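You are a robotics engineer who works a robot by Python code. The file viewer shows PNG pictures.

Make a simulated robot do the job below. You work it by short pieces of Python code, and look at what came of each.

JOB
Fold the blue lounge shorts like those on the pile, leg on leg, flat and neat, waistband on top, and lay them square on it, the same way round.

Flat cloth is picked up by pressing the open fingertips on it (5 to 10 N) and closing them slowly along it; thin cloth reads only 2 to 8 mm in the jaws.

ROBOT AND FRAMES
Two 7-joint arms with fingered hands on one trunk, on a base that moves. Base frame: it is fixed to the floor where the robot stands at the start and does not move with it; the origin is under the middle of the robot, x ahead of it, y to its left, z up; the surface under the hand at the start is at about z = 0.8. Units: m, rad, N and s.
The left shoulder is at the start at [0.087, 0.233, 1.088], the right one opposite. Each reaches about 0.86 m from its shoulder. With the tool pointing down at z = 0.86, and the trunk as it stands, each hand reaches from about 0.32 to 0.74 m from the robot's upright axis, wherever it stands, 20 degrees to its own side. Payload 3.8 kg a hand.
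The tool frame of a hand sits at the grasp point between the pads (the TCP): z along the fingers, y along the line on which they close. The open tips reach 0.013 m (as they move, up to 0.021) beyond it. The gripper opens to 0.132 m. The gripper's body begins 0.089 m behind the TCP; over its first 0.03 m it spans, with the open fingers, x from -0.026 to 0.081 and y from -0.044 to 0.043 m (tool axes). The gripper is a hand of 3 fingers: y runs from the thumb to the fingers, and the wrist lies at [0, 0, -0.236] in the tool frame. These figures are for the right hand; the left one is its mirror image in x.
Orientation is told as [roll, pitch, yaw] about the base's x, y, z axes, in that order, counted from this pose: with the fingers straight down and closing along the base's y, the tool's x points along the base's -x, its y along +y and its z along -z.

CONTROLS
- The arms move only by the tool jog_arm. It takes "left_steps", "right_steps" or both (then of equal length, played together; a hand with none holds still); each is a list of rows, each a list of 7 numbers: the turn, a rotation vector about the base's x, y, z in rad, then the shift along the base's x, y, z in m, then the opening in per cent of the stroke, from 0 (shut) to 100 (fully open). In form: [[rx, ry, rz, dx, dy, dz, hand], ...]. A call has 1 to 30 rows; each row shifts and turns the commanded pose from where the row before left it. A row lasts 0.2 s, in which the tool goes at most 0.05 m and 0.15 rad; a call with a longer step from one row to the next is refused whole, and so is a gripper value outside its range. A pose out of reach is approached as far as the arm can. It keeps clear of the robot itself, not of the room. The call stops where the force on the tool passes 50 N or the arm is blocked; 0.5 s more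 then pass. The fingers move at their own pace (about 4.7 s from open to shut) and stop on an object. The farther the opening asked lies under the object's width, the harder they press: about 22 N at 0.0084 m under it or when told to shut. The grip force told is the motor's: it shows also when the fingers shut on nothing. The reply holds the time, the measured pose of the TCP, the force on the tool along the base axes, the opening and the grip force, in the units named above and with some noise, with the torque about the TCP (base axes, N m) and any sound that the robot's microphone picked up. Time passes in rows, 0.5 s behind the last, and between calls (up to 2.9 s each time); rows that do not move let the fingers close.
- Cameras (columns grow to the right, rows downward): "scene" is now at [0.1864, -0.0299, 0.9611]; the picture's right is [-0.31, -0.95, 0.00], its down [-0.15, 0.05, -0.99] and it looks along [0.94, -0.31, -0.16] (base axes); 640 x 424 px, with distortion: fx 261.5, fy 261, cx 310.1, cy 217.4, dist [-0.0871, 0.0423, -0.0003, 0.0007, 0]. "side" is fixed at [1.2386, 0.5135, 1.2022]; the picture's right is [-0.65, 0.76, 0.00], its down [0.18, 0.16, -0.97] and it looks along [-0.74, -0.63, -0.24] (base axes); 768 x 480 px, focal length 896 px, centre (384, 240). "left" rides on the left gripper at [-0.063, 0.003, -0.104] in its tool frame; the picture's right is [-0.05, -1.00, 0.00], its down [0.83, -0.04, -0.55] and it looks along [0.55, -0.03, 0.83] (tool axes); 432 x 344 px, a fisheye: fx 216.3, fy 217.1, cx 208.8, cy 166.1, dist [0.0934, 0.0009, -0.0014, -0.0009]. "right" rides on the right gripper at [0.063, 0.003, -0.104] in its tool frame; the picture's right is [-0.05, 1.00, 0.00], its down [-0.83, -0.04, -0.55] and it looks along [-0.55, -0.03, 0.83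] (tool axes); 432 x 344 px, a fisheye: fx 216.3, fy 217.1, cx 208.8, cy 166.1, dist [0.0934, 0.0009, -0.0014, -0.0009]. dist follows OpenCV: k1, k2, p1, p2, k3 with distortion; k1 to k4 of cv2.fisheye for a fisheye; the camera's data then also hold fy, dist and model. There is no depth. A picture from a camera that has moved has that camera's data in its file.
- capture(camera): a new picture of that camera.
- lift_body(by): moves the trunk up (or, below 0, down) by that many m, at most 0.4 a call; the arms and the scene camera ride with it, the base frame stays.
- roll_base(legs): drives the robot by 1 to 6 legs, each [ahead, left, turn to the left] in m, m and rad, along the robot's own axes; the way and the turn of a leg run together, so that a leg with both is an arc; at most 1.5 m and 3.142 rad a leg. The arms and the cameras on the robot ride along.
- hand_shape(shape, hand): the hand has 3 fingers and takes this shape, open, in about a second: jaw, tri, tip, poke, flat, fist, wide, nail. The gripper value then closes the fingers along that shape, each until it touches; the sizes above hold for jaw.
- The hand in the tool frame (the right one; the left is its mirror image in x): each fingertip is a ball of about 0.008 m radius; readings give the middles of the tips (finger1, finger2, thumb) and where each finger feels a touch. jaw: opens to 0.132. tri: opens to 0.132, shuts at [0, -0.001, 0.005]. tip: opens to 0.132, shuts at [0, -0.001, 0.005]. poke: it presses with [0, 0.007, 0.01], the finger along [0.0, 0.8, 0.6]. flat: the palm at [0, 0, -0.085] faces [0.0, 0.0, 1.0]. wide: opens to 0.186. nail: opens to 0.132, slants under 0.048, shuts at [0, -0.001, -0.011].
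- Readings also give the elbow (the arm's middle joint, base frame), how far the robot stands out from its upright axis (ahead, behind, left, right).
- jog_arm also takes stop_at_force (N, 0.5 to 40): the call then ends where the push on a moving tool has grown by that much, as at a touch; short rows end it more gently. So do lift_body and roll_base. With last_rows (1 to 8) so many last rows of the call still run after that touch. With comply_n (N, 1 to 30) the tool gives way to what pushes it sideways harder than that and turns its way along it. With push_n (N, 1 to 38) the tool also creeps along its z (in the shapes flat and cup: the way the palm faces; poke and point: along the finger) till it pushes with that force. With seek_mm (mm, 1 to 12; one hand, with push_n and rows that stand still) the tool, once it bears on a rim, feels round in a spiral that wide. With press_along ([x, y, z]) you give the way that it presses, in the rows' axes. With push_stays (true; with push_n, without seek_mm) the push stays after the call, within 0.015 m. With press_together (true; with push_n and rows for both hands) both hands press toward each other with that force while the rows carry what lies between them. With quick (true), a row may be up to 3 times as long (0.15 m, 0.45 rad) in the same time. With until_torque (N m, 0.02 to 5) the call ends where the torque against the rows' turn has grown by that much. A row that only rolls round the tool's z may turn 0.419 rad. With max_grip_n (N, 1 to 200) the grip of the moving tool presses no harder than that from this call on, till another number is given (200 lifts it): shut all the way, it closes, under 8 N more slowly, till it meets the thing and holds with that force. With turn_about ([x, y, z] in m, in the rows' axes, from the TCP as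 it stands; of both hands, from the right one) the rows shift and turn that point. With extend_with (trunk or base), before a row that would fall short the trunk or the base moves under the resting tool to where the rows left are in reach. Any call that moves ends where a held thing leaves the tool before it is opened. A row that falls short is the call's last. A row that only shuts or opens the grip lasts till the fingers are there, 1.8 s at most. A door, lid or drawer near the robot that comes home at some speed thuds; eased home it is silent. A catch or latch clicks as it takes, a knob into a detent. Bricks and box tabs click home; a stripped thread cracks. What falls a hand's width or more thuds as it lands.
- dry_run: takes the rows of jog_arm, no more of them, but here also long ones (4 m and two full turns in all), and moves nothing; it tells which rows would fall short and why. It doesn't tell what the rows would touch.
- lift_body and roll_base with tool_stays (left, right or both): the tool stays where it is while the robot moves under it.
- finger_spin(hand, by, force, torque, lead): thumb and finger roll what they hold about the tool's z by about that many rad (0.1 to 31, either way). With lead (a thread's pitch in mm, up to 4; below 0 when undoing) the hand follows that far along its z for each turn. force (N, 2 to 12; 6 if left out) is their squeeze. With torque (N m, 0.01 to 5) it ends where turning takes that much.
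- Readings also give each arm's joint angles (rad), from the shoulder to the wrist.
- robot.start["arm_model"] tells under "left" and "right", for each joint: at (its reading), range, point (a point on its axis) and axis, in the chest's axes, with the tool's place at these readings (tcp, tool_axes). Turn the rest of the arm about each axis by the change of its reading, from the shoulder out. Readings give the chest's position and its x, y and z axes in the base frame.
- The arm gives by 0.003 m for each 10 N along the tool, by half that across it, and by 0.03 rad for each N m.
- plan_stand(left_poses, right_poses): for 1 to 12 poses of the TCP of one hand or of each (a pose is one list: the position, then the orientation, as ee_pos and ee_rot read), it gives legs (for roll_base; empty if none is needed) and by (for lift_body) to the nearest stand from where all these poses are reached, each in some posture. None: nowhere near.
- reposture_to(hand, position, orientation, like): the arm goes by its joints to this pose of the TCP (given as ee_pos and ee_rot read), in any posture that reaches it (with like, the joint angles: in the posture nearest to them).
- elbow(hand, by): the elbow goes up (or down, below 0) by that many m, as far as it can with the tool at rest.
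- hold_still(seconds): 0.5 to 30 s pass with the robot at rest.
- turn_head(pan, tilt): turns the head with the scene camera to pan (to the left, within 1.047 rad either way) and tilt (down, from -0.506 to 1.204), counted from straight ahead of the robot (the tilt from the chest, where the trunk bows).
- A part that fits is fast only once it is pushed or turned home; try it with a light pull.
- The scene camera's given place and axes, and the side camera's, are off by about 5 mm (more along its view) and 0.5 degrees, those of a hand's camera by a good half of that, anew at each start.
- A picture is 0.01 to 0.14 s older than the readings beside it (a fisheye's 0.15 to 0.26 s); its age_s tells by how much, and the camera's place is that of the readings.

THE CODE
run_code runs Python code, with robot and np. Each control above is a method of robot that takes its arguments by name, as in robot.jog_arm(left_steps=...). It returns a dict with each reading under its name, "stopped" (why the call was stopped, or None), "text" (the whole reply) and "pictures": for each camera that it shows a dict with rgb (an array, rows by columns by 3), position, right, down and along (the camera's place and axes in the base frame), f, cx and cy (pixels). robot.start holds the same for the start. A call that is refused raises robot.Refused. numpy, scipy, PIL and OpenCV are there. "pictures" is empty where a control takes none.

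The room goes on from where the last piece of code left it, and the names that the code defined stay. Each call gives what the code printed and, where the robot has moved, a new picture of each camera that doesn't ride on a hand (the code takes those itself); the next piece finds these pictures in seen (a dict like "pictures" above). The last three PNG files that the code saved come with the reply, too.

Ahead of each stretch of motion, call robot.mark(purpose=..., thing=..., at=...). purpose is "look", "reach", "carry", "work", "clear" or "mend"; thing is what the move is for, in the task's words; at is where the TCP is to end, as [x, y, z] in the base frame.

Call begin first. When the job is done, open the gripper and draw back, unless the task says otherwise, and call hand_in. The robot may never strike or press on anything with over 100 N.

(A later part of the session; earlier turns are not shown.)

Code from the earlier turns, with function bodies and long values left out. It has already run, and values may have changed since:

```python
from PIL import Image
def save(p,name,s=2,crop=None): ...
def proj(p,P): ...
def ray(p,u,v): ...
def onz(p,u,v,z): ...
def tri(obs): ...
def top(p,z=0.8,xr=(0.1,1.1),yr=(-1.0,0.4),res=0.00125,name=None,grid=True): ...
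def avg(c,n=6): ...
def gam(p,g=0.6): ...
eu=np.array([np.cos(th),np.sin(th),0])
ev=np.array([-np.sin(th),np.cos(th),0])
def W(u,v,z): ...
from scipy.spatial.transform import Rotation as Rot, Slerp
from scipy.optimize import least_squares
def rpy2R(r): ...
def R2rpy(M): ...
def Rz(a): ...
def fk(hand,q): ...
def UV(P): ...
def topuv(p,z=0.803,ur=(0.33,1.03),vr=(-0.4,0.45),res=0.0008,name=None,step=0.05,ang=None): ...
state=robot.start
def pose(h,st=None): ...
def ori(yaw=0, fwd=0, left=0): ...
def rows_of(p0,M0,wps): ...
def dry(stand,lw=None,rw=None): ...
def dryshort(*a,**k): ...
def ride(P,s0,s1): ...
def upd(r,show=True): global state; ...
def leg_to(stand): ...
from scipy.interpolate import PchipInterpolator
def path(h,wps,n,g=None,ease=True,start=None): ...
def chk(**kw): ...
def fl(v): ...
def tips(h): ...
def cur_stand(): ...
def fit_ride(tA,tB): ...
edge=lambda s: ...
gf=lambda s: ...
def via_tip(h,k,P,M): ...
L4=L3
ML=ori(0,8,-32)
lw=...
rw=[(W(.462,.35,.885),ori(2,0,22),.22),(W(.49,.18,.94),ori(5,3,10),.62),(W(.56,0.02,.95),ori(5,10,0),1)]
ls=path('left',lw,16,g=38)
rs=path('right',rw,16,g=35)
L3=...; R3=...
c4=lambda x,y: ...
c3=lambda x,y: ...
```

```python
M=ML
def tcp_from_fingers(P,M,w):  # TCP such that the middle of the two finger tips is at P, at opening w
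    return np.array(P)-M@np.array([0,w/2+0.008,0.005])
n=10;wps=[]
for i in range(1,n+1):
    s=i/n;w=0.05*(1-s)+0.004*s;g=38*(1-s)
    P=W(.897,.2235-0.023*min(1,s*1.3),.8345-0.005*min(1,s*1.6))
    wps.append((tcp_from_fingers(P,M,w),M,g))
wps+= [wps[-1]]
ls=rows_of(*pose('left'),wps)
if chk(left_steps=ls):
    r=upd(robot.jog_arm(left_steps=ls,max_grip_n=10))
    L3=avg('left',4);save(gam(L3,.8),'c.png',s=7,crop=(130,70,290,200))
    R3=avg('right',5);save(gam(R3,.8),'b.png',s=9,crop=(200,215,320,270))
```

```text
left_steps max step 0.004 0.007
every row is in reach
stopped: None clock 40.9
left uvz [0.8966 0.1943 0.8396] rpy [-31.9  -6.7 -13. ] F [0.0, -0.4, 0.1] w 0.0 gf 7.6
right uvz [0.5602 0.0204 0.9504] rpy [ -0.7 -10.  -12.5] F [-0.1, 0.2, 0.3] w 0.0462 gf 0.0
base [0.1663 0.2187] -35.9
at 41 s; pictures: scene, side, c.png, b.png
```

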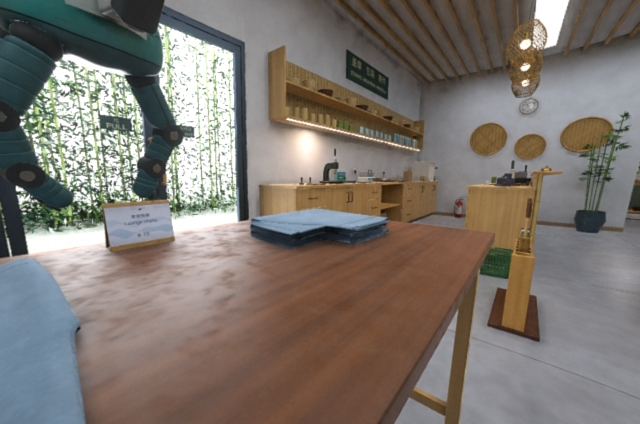

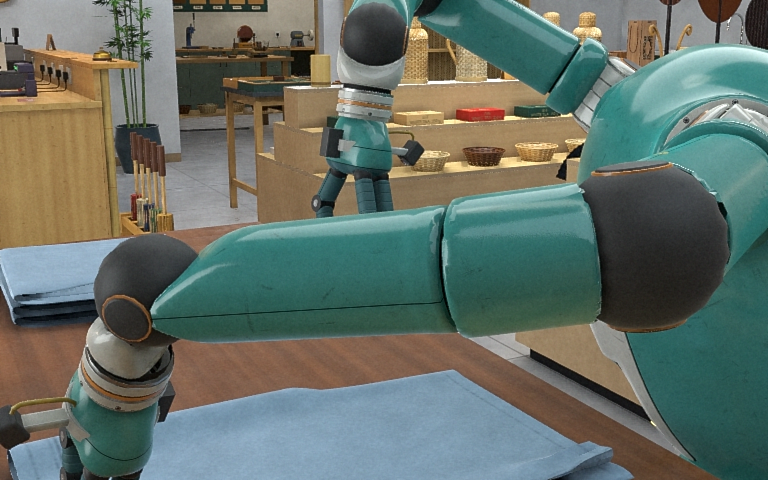

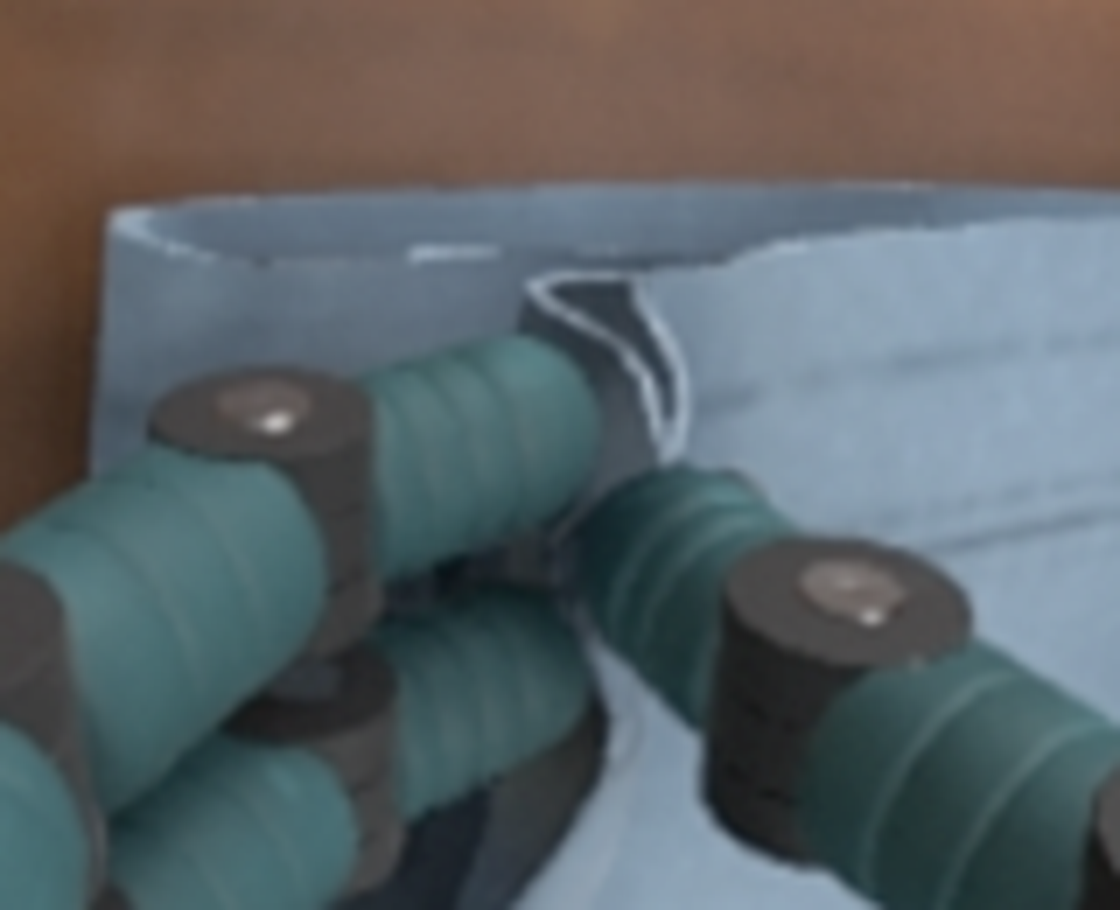

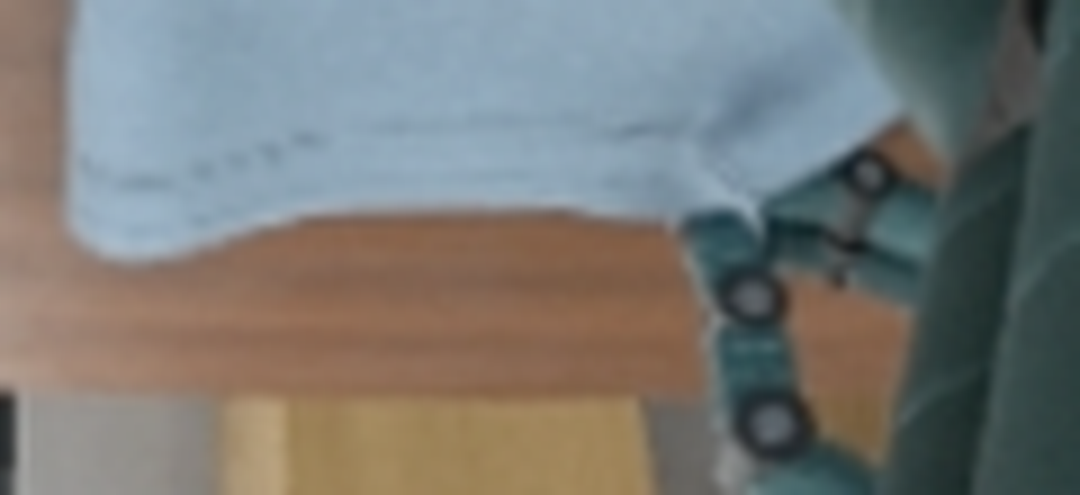

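```python
ls=path('left',[(W(.897,.208,.841),ori(0,8,-40)),(W(.897,.221,.838),ori(0,8,-46))],6,g=0)
if chk(left_steps=ls):
    r=upd(robot.jog_arm(left_steps=ls))
    L3=avg('left',4);save(gam(L3,.8),'a.png',s=4,crop=(100,60,380,220))
    R3=avg('right',5);save(gam(R3,.8),'b.png',s=9,crop=(200,215,320,270))
```

```text
left_steps max step 0.006 0.057
every row is in reach
stopped: None clock 42.5
left uvz [0.897  0.2215 0.8377] rpy [-46.6  -5.6 -11.9] F [0.0, -0.6, 0.1] w 0.0 gf 9.7
right uvz [0.5602 0.0203 0.9504] rpy [ -0.7 -10.  -12.5] F [0.0, 0.1, 0.3] w 0.0462 gf 0.2
base [0.1663 0.2187] -35.9
at 43 s; pictures: scene, side, a.png, b.png
```

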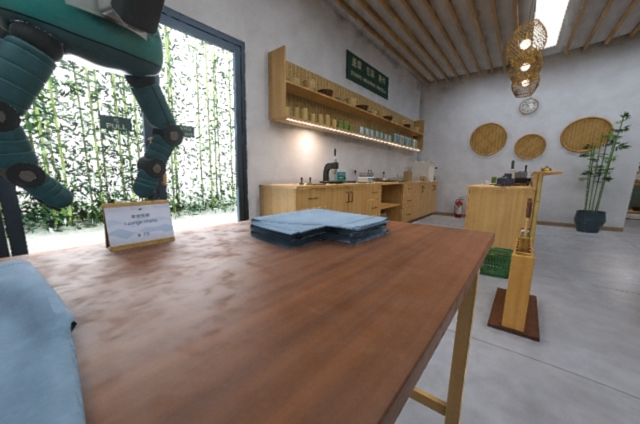

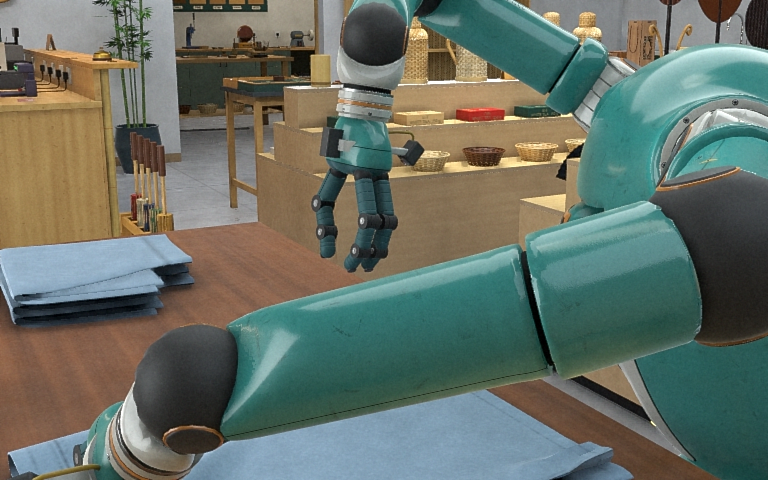

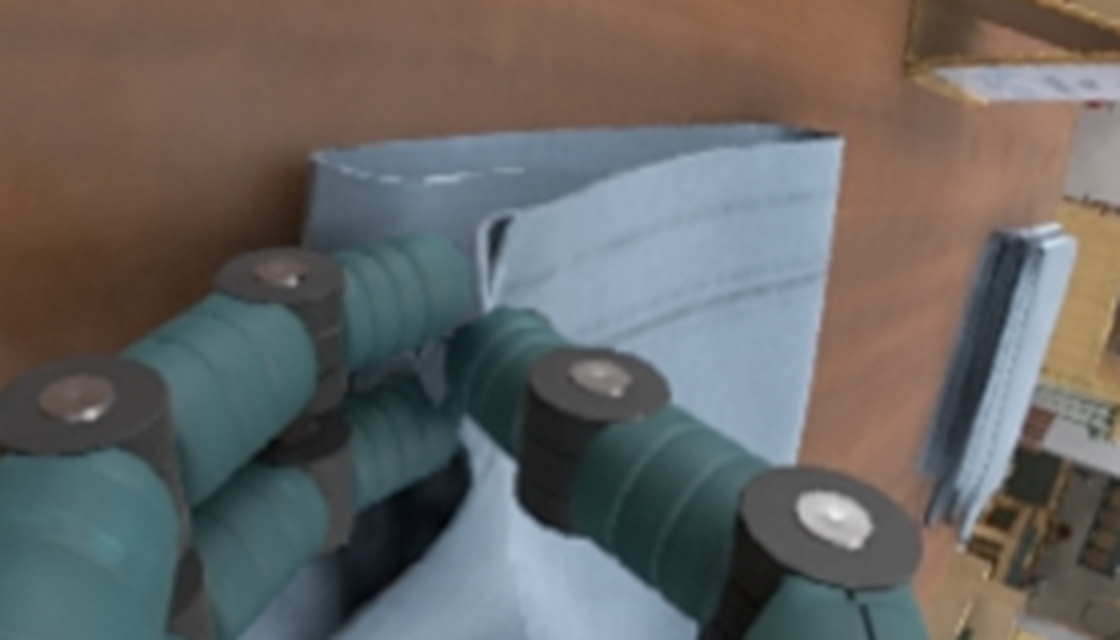

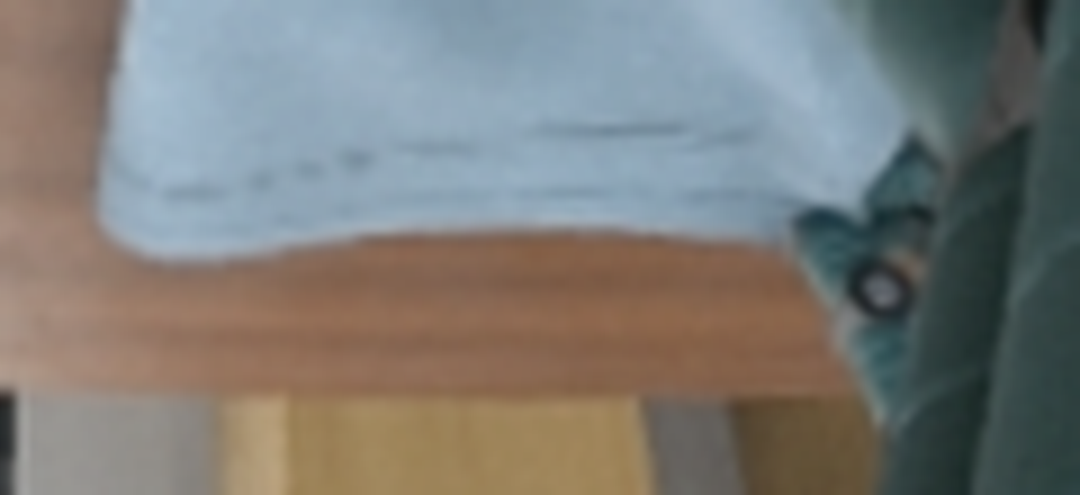

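```python
lw=[(W(.897,.225,.846),ori(0,8,-44),.3),(W(.893,.228,.868),ori(0,10,-28),.6),(W(.88,.205,.895),ori(0,13,0),1)]
ls=path('left',lw,11,g=lambda s:min(30,4+s*45),ease=False)
if chk(left_steps=ls):
    robot.mark(purpose='clear',thing='blue lounge shorts: upper waist corner',at=fl(lw[-1][0]))
    r=upd(robot.jog_arm(left_steps=ls,max_grip_n=200))
    L3=avg('left',4);save(gam(L3,.8),'a.png',s=4,crop=(100,30,380,220))
    R3=avg('right',5);save(gam(R3,.8),'b.png',s=9,crop=(200,215,320,270))
    a=topuv(R3,z=0.81,ur=(0.35,0.98),vr=(-0.1,0.45),res=0.0008)
    b=topuv(L3,z=0.812,ur=(0.35,0.98),vr=(-0.1,0.45),res=0.0008)
    Image.fromarray(np.hstack([a,b])).save('c.png')
```

```text
left_steps max step 0.011 0.124
every row is in reach
stopped: None clock 45.2
left uvz [0.8804 0.2052 0.8965] rpy [ -0.1 -12.9 -17.6] F [0.2, -0.4, 0.2] w 0.0406 gf 0.1
right uvz [0.5603 0.0204 0.9504] rpy [ -0.7 -10.  -12.5] F [-0.2, 0.2, 0.3] w 0.0462 gf 0.0
base [0.1664 0.2186] -35.9
at 45 s; pictures: scene, side, a.png, b.png, c.png
```

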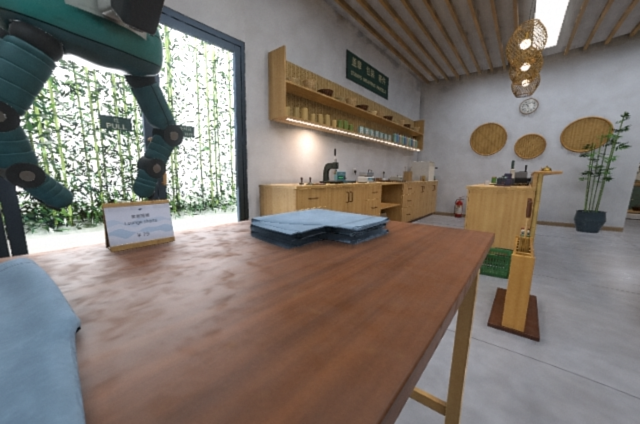

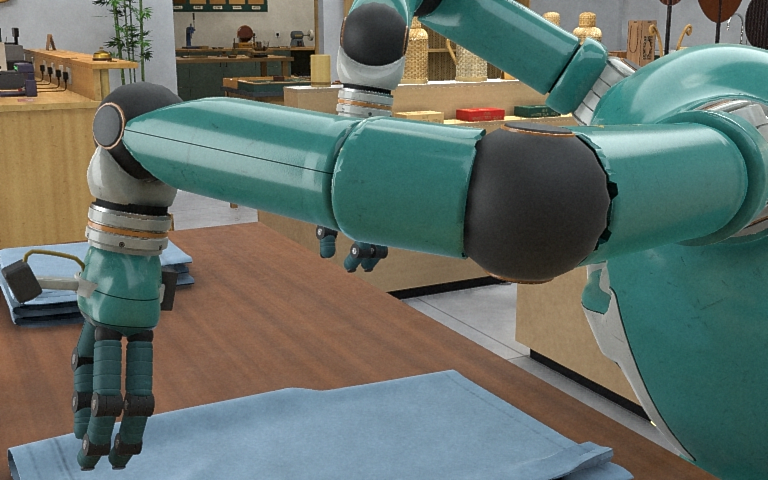

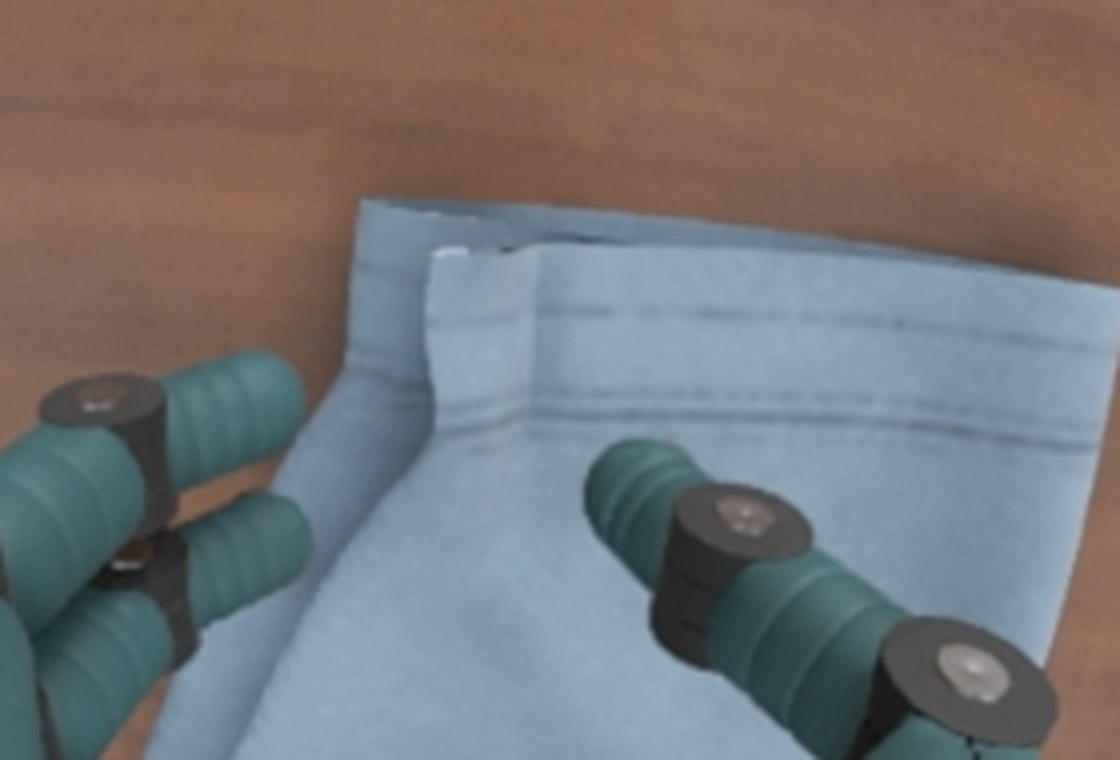

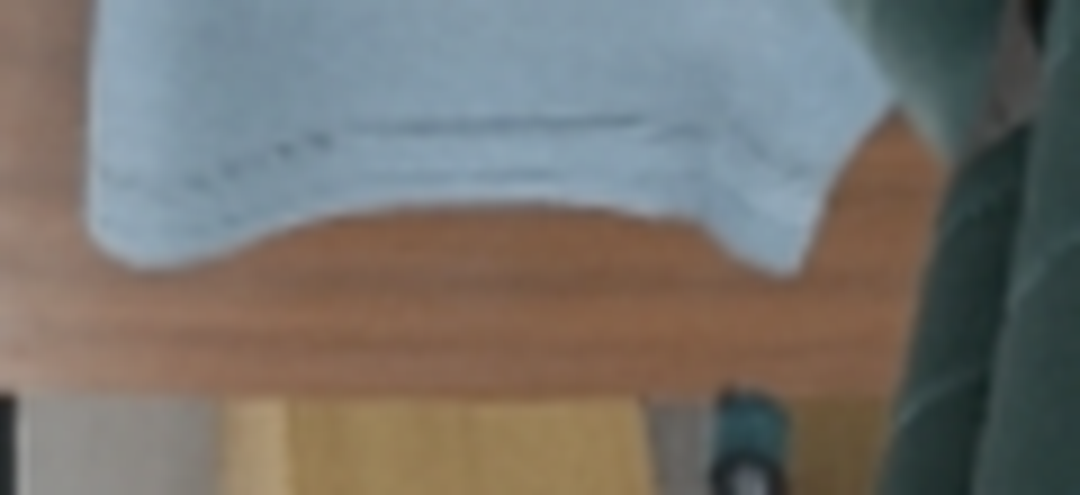

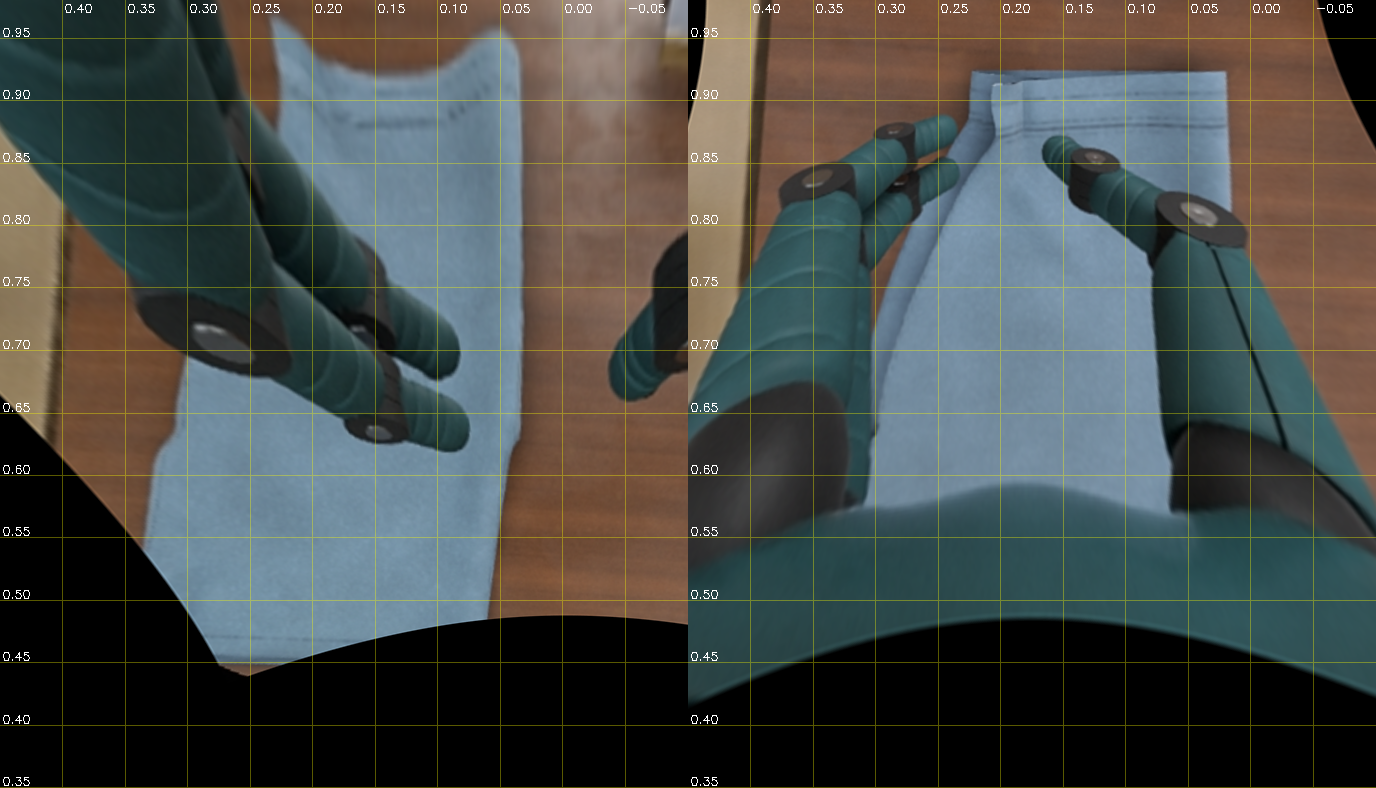

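```python
s2=(0.19,0.11,0)
print(dryshort(s2,[(W(.88,.2,.88),ori(0,12,-3)),(W(.89,.2,.82),ori(0,8,-5)),(W(.89,.183,.82),ori(0,8,-18))],
   [(W(.7,.03,.92),ori(90,10,3)),(W(.88,.04,.88),ori(180,12,3)),(W(.89,.045,.82),ori(180,8,5)),(W(.89,.064,.82),ori(180,8,18))]))
robot.mark(purpose='reach',thing='blue lounge shorts: waistband',at=fl(W(.89,.2,.82)))
r=upd(robot.roll_base(legs=[leg_to(s2)],tool_stays='both'));print(r['left_joint angles'],r['right_joint angles'])
```

```text
REF give rows for one hand, or as many for the one as for the other
stopped: None clock 50.3
left uvz [0.8811 0.2027 0.8953] rpy [  0.  -12.9 -17.5] F [0.2, -0.1, 0.2] w 0.0406 gf 0.0
right uvz [0.5603 0.019  0.9503] rpy [ -0.8 -10.1 -12.4] F [-0.2, 0.0, 0.1] w 0.0462 gf 0.1
base [0.1877 0.1214] -5.1
[1.899, 0.761, -1.075, 1.126, -1.836, 1.583, -0.73] [2.777, 1.031, -1.932, 2.285, -1.22, 1.079, 3.009]
at 50 s; pictures: scene, side
```

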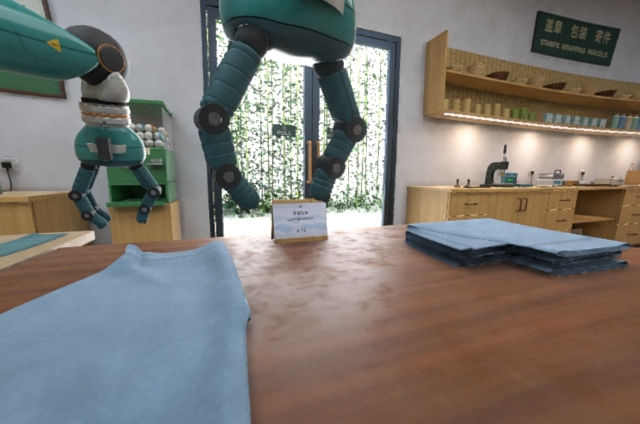

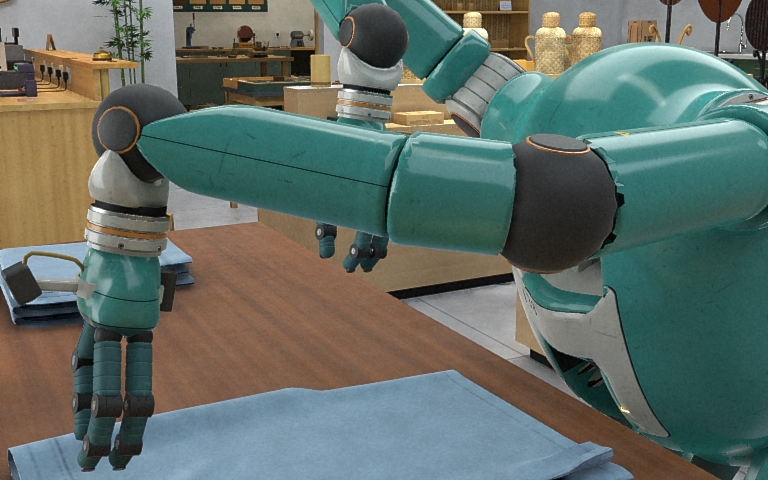

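```python
print(r['text'].split('\n')[0:3], [l for l in r['text'].split('\n') if 'short' in l or 'allow' in l])
def drywp(lw,rw):
    t=robot.dry_run(left_steps=rows_of(*pose('left'),lw),right_steps=rows_of(*pose('right'),rw))['text']
    return ' | '.join(l[:230] for l in t.split('\n') if 'fingertips' not in l)
for f in (8,12,16):
    lw=[(W(.88,.2,.88),ori(0,12,-3),22),(W(.88,.2,.88),ori(0,12,-3),22),(W(.89,.2,.82),ori(0,f,-5),22),(W(.89,.183,.82),ori(0,f,-18),0)]
    rw=[(W(.7,.0,.92),ori(95,10,3),22),(W(.87,.04,.88),ori(180,14,3),22),(W(.89,.045,.82),ori(180,f,5),22),(W(.89,.064,.82),ori(180,f,18),0)]
    print(f,drywp(lw,rw))
```

```text
['clock: 50.3', 'left_ee_pos: [0.9013, -0.0716, 0.8953]', 'left_ee_rot: [0.0, -0.225, -0.306]'] ['cut short: leg 1']
8 every row is in reach
12 every row is in reach
16 every row is in reach
at 50 s; pictures: scene, side
```

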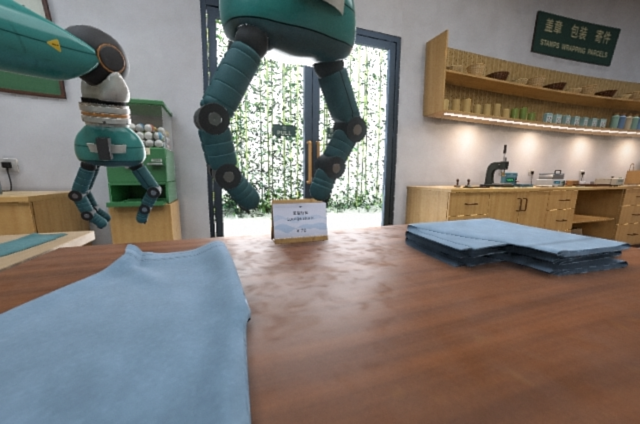

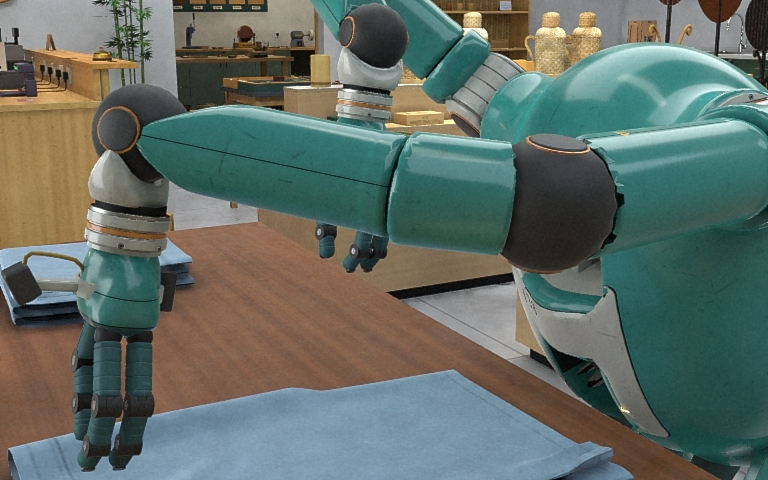

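```python
def cur_par(h,yaw_hint=0):
    p,M=pose(h)
    o=least_squares(lambda x:Rot.from_matrix(ori(*x)@M.T).as_rotvec(),[yaw_hint,10,0]);return np.r_[UV(p),o.x]
def ppath(h,wps,n,g,hint=0,e=0.6,start=None):
    """wps: rows (u,v,z,yaw,fwd,left,t)"""
    a=cur_par(h,hint) if start is None else start
    A=np.array([a]+[w[:6] for w in wps]);T=np.array([0]+[w[6] for w in wps],float)
    f=PchipInterpolator(T,A);s=np.arange(1,n+1)/n;t=(1-e)*s+e*(3*s*s-2*s**3)
    out=[(W(*f(ti)[:3]),ori(*f(ti)[3:]),g(si) if callable(g) else g) for ti,si in zip(t,s)]
    return rows_of(*(pose(h) if start is None else (W(*a[:3]),ori(*a[3:]))),out)
rs=ppath('right',[(.74,.015,.925,95,11,2,.52),(.885,.045,.872,180,8,3,1)],26,25,e=0.3)
ls=ppath('left',[(.888,.2,.872,0,8,-3,1)],26,25)
if chk(left_steps=ls,right_steps=rs):
    r=upd(robot.jog_arm(left_steps=ls,right_steps=rs));print(r['left_joint angles'],r['right_joint angles'])
    R5=avg('right',5);L5=avg('left',5);save(R5,'a.png');save(L5,'b.png')
    a=topuv(R5,z=0.812,ur=(0.8,0.96),vr=(-0.02,0.26),res=0.0004,step=0.02)
    b=topuv(L5,z=0.812,ur=(0.8,0.96),vr=(-0.02,0.26),res=0.0004,step=0.02)
    Image.fromarray(np.vstack([a,b])).save('c.png')
```

```text
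left_steps max step 0.001 0.005
right_steps max step 0.015 0.135
every row is in reach
stopped: None clock 55.9
left uvz [0.8884 0.1999 0.8725] rpy [ -3.1  -8.3 -16.9] F [0.2, 0.0, -0.3] w 0.0323 gf 0.1
right uvz [0.8846 0.0448 0.8717] rpy [ -3.    7.8 162.1] F [-0.5, -0.2, 0.0] w 0.0347 gf 0.1
base [0.1877 0.1214] -5.1
[1.887, 0.703, -1.059, 0.96, -1.782, 1.564, -0.831] [2.149, 0.349, -1.611, 0.468, -1.271, 1.382, -1.091]
at 56 s; pictures: scene, side, a.png, b.png, c.png
```

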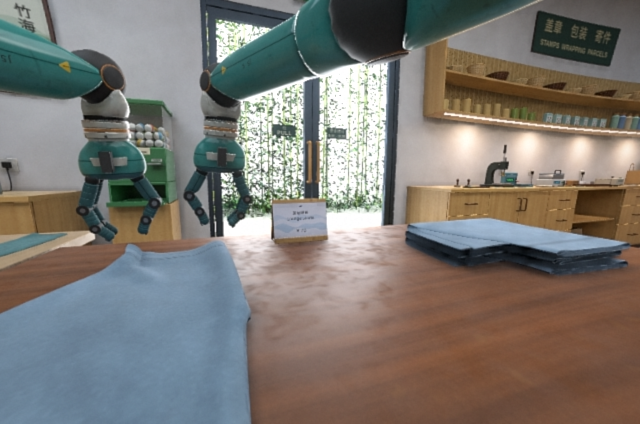

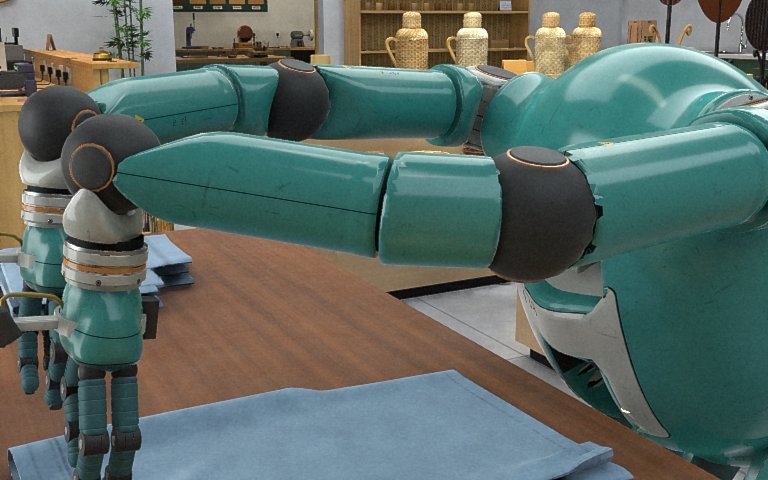

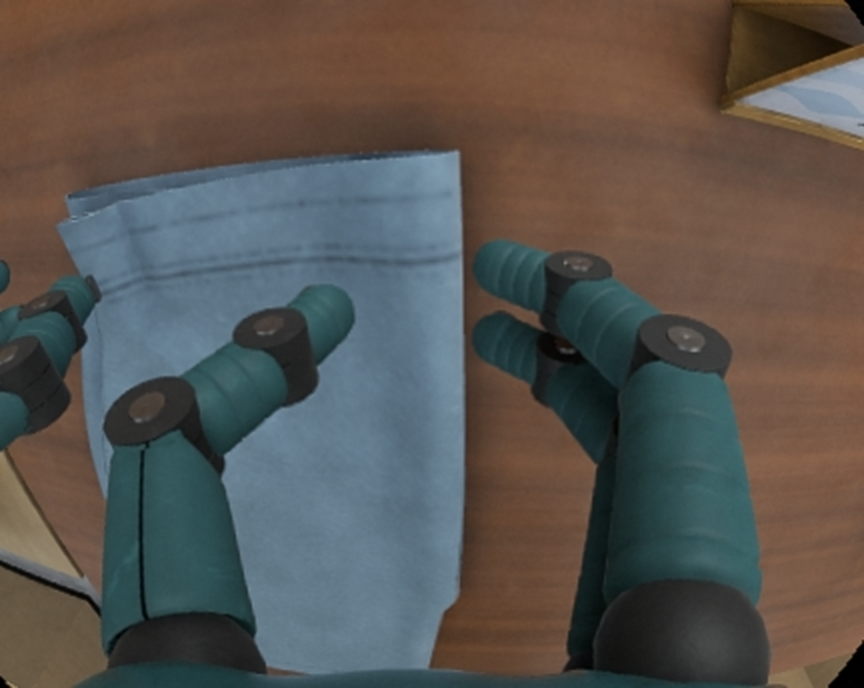

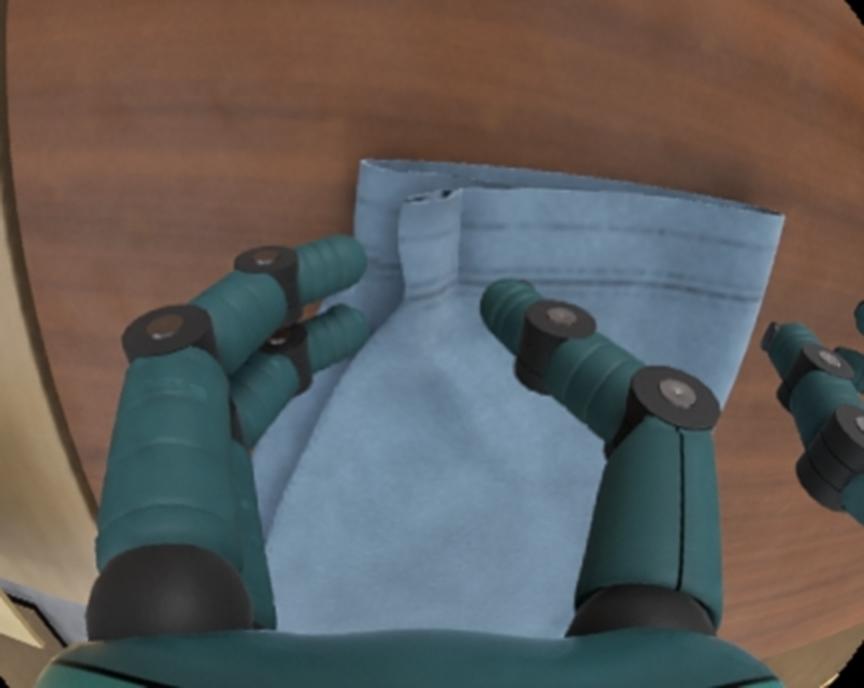

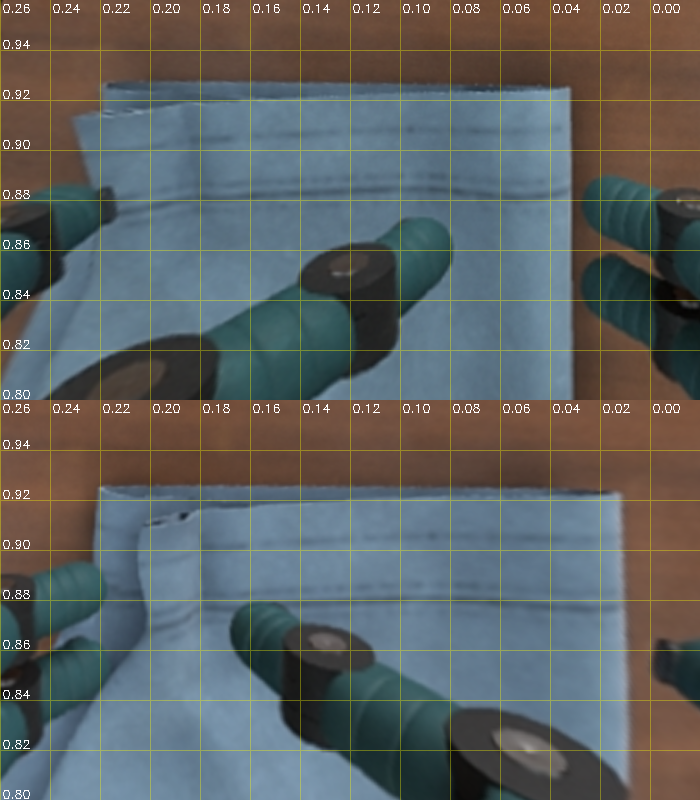

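```python
ls=ppath('left',[(.897,.2005,.828,0,8,-1,1)],6,34)
rs=ppath('right',[(.895,.046,.828,180,9,1,1)],6,30,hint=180)
if chk(left_steps=ls,right_steps=rs):
    r=upd(robot.jog_arm(left_steps=ls,right_steps=rs))
    r=upd(robot.jog_arm(left_steps=[[0,0,0,0,0,0,34]]*6,right_steps=[[0,0,0,0,0,0,30]]*6,push_n=6))
    def offs(h):
        F=np.array(state[h+'_wrist_force']);T=np.array(state[h+'_wrist_torque']);return 'F',UV(F).round(1),'T',UV(T).round(3),'dv',round((T@eu)/F[2],3),'du',round(-(T@ev)/F[2],3)
    print(offs('left'),offs('right'));print([UV(t) for t in tips('right')],[UV(t) for t in tips('left')])
    print([l for l in r['text'].split('\n') if 'touch' in l])
    R5=avg('right',4);L5=avg('left',4);save(R5,'a.png',s=4,crop=(60,60,360,230));save(L5,'b.png',s=4,crop=(90,60,390,230))
```

```text
left_steps max step 0.01 0.008
right_steps max step 0.009 0.008
every row is in reach
stopped: None clock 57.7
left uvz [0.8969 0.2012 0.8275] rpy [ -0.8  -7.5 -17.6] F [0.1, -0.2, 0.4] w 0.0439 gf 0.0
right uvz [0.8932 0.0464 0.828 ] rpy [ -1.1   9.1 162.3] F [-0.2, 0.4, 0.1] w 0.0403 gf 0.0
base [0.1877 0.1214] -5.1
stopped: None clock 58.6
left uvz [0.8975 0.2007 0.8223] rpy [ -0.9  -7.6 -17.6] F [-0.2, 0.0, 3.2] w 0.0439 gf 0.0
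right uvz [0.8926 0.0459 0.8212] rpy [ -1.1   9.1 162.3] F [0.1, 0.2, 0.0] w 0.0403 gf 0.1
base [0.1877 0.1214] -5.1
code34:7: RuntimeWarning: divide by zero encountered in scalar divide
  F=np.array(state[h+'_wrist_force']);T=np.array(state[h+'_wrist_torque']);return 'F',UV(F).round(1),'T',UV(T).round(3),'dv',round((T@eu)/F[2],3),'du',round(-(T@ev)/F[2],3)
('F', array([-0.2, -0.1,  3.2]), 'T', array([-0.078,  0.08 , -0.02 ]), 'dv', np.float64(-0.024), 'du', np.float64(-0.025)) ('F', array([0. , 0.2, 0. ]), 'T', array([-0.041, -0.002,  0.   ]), 'dv', np.float64(-inf), 'du', np.float64(inf))
[array([0.9049, 0.018 , 0.8172]), array([0.8821, 0.0196, 0.814 ]), array([0.8924, 0.0748, 0.8182])] [array([0.9101, 0.2306, 0.8184]), array([0.8862, 0.2307, 0.8139]), array([0.8985, 0.1701, 0.8178])]
[]
at 59 s; pictures: scene, side, a.png, b.png
```

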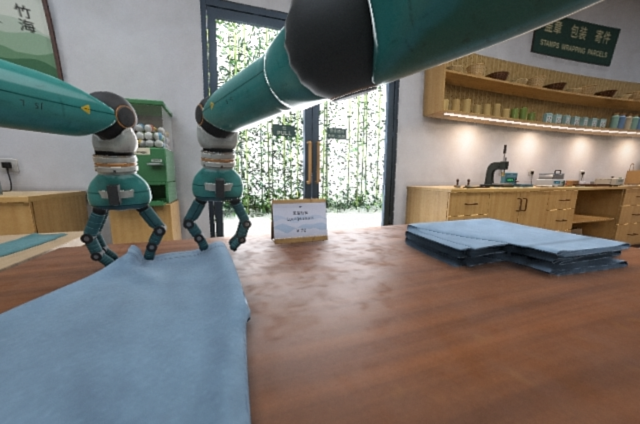

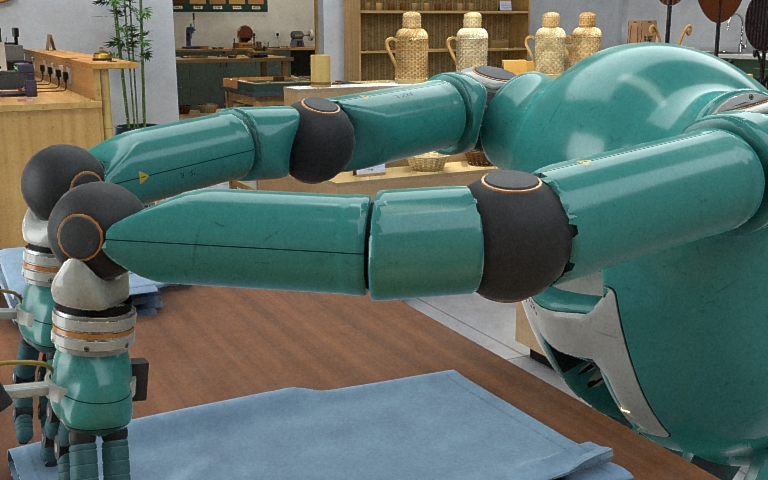

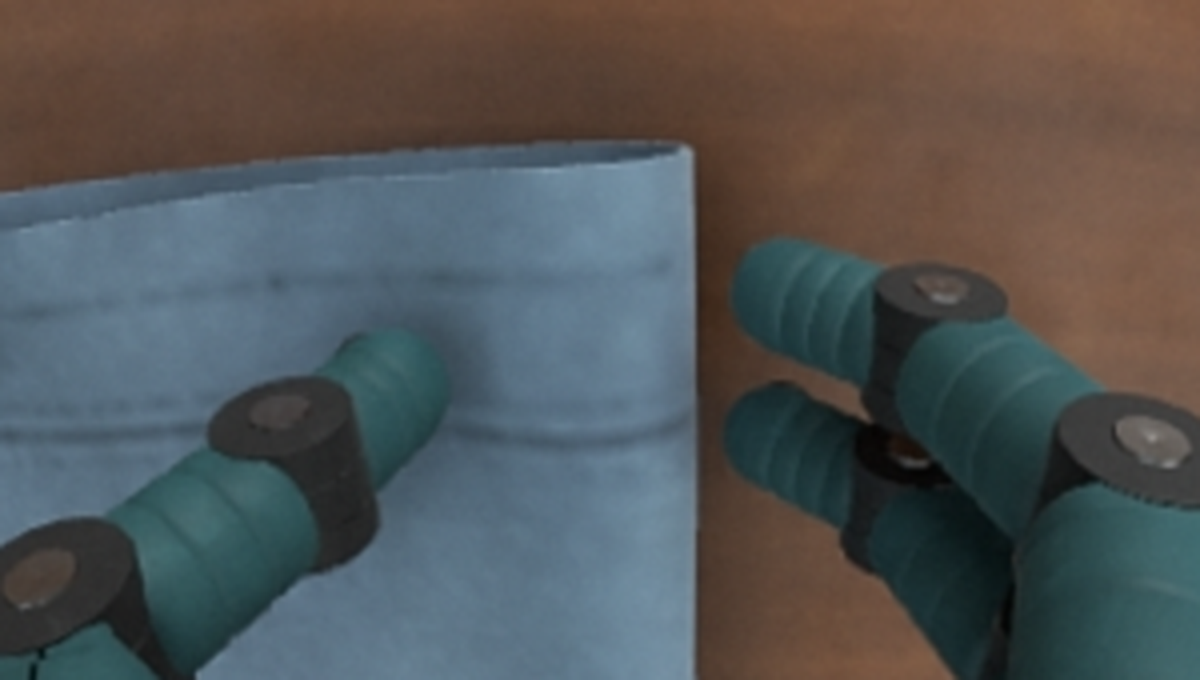

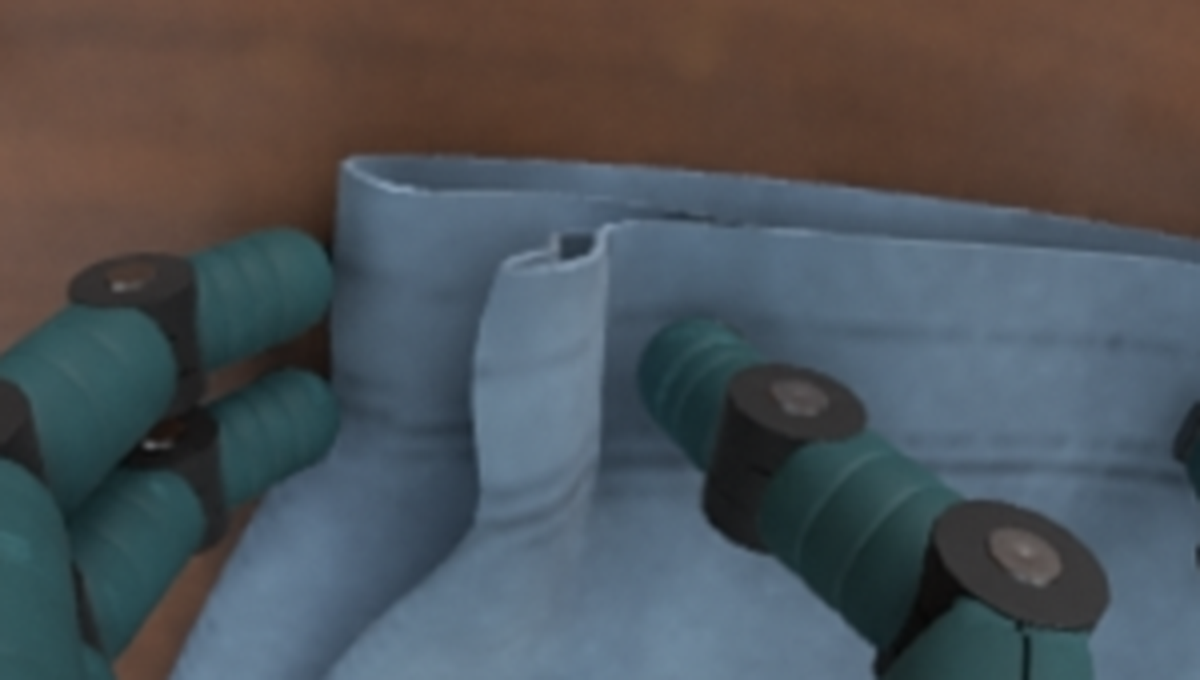

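```python
print(r['text'])
```

```text
clock: 58.6
left_ee_pos: [0.9163, -0.0785, 0.8223]
left_ee_rot: [-0.016, -0.133, -0.307]
left_wrist_force: [-0.2, 0.0, 3.2]
left_mean force: [0.11, -0.05, 1.12]
left_wrist_torque: [-0.05, 0.1, -0.02]
left_grip_width: 0.0439
left_gripper_force: 0.0
left_shape: jaw
left_fingertips: [[-0.0119, 0.03, 0.005], [0.0124, 0.0301, 0.0063], [-0.0004, -0.0305, 0.0051]]
left_joint angles: [1.848, 0.623, -1.103, 0.831, -1.817, 1.496, -0.897]
left_elbow: [0.6991, 0.1661, 1.0499]
right_ee_pos: [0.8651, -0.2246, 0.8212]
right_ee_rot: [-0.019, 0.159, 2.833]
right_wrist_force: [0.1, 0.2, 0.0]
right_mean force: [-0.09, 0.19, 0.12]
right_wrist_torque: [-0.04, 0.01, 0.0]
right_grip_width: 0.0403
right_gripper_force: 0.1
right_shape: jaw
right_fingertips: [[0.0116, 0.028, 0.0054], [-0.0114, 0.0265, 0.005], [-0.0008, -0.0288, 0.0035]]
right_joint angles: [2.07, 0.18, -1.644, 0.188, -1.276, 1.337, -1.215]
right_elbow: [0.5298, -0.2031, 1.0681]
right hand out of reach, approached as far as the arm can: row 3 (row 3: the arm is stretched; short by 0.0 m and 0.0 rad)
left joints allow a turn about the tool's z of: [2.094, -4.014]
right joints allow a turn about the tool's z of: [0.0, 0.0]
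trunk travel left (down, up): [-0.376, 0.106]
robot x, y, heading: [0.2155, 0.0593, -0.395]
stands out: [0.78, 0.28, 0.35, 0.31]
chest position: [0.2531, 0.0474, 1.075]
chest axes: [[0.8255, -0.3419, -0.449], [0.3826, 0.9239, 0.0], [0.4149, -0.1718, 0.8935]]
head pan, tilt: [-0.316, 0.162]
stops so far: 1
at 59 s; pictures: none, as the robot has not moved
```

```python
ls=ppath('left',[(.8975,.2007,.8213,0,8,-3,1)],3,34)
rs=ppath('right',[(.894,.047,.8195,180,14,1,1)],3,30,hint=180)
ls+= [[0,0,0,0,0,0,34]]*4; rs+=[[0,0,0,0,0,0,30]]*4
if chk(left_steps=ls,right_steps=rs):
    r=upd(robot.jog_arm(left_steps=ls,right_steps=rs,push_n=6))
    print(offs('left'),offs('right'));print([UV(t) for t in tips('right')],[UV(t) for t in tips('left')])
    print([l for l in r['text'].split('\n') if 'touch' in l or 'reach' in l],r['right_joint angles'])
    R5=avg('right',4);L5=avg('left',4);save(R5,'a.png',s=4,crop=(60,60,360,230));save(L5,'b.png',s=4,crop=(90,60,390,230))
```

```text
left_steps max step 0.0 0.016
right_steps max step 0.001 0.036
every row is in reach
stopped: None clock 59.4
left uvz [0.898  0.2005 0.8216] rpy [ -2.   -7.9 -17.5] F [0.1, 0.4, 5.4] w 0.0436 gf 0.1
right uvz [0.8959 0.0465 0.8194] rpy [ -1.1  10.3 162.3] F [-0.2, -0.4, 0.2] w 0.0403 gf 0.0
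base [0.1877 0.1214] -5.1
('F', array([-0. ,  0.4,  5.4]), 'T', array([-0.151,  0.078, -0.02 ]), 'dv', np.float64(-0.028), 'du', np.float64(-0.015)) ('F', array([-0.1, -0.4,  0.2]), 'T', array([ 0.06 , -0.023,  0.01 ]), 'dv', np.float64(0.299), 'du', np.float64(0.116))
[array([0.9083, 0.0186, 0.8156]), array([0.8856, 0.0202, 0.8119]), array([0.8957, 0.0754, 0.8164])] [array([0.9106, 0.2303, 0.8172]), array([0.8867, 0.2304, 0.8126]), array([0.8982, 0.1676, 0.8192])]
['right hand out of reach, approached as far as the arm can: row 1 (row 1: joint 4 at its end (1 is at the shoulder); short by 0.0 m and 0.0 rad)'] [2.058, 0.117, -1.613, 0.063, -1.302, 1.33, -1.276]
at 60 s; pictures: scene, side, a.png, b.png
```

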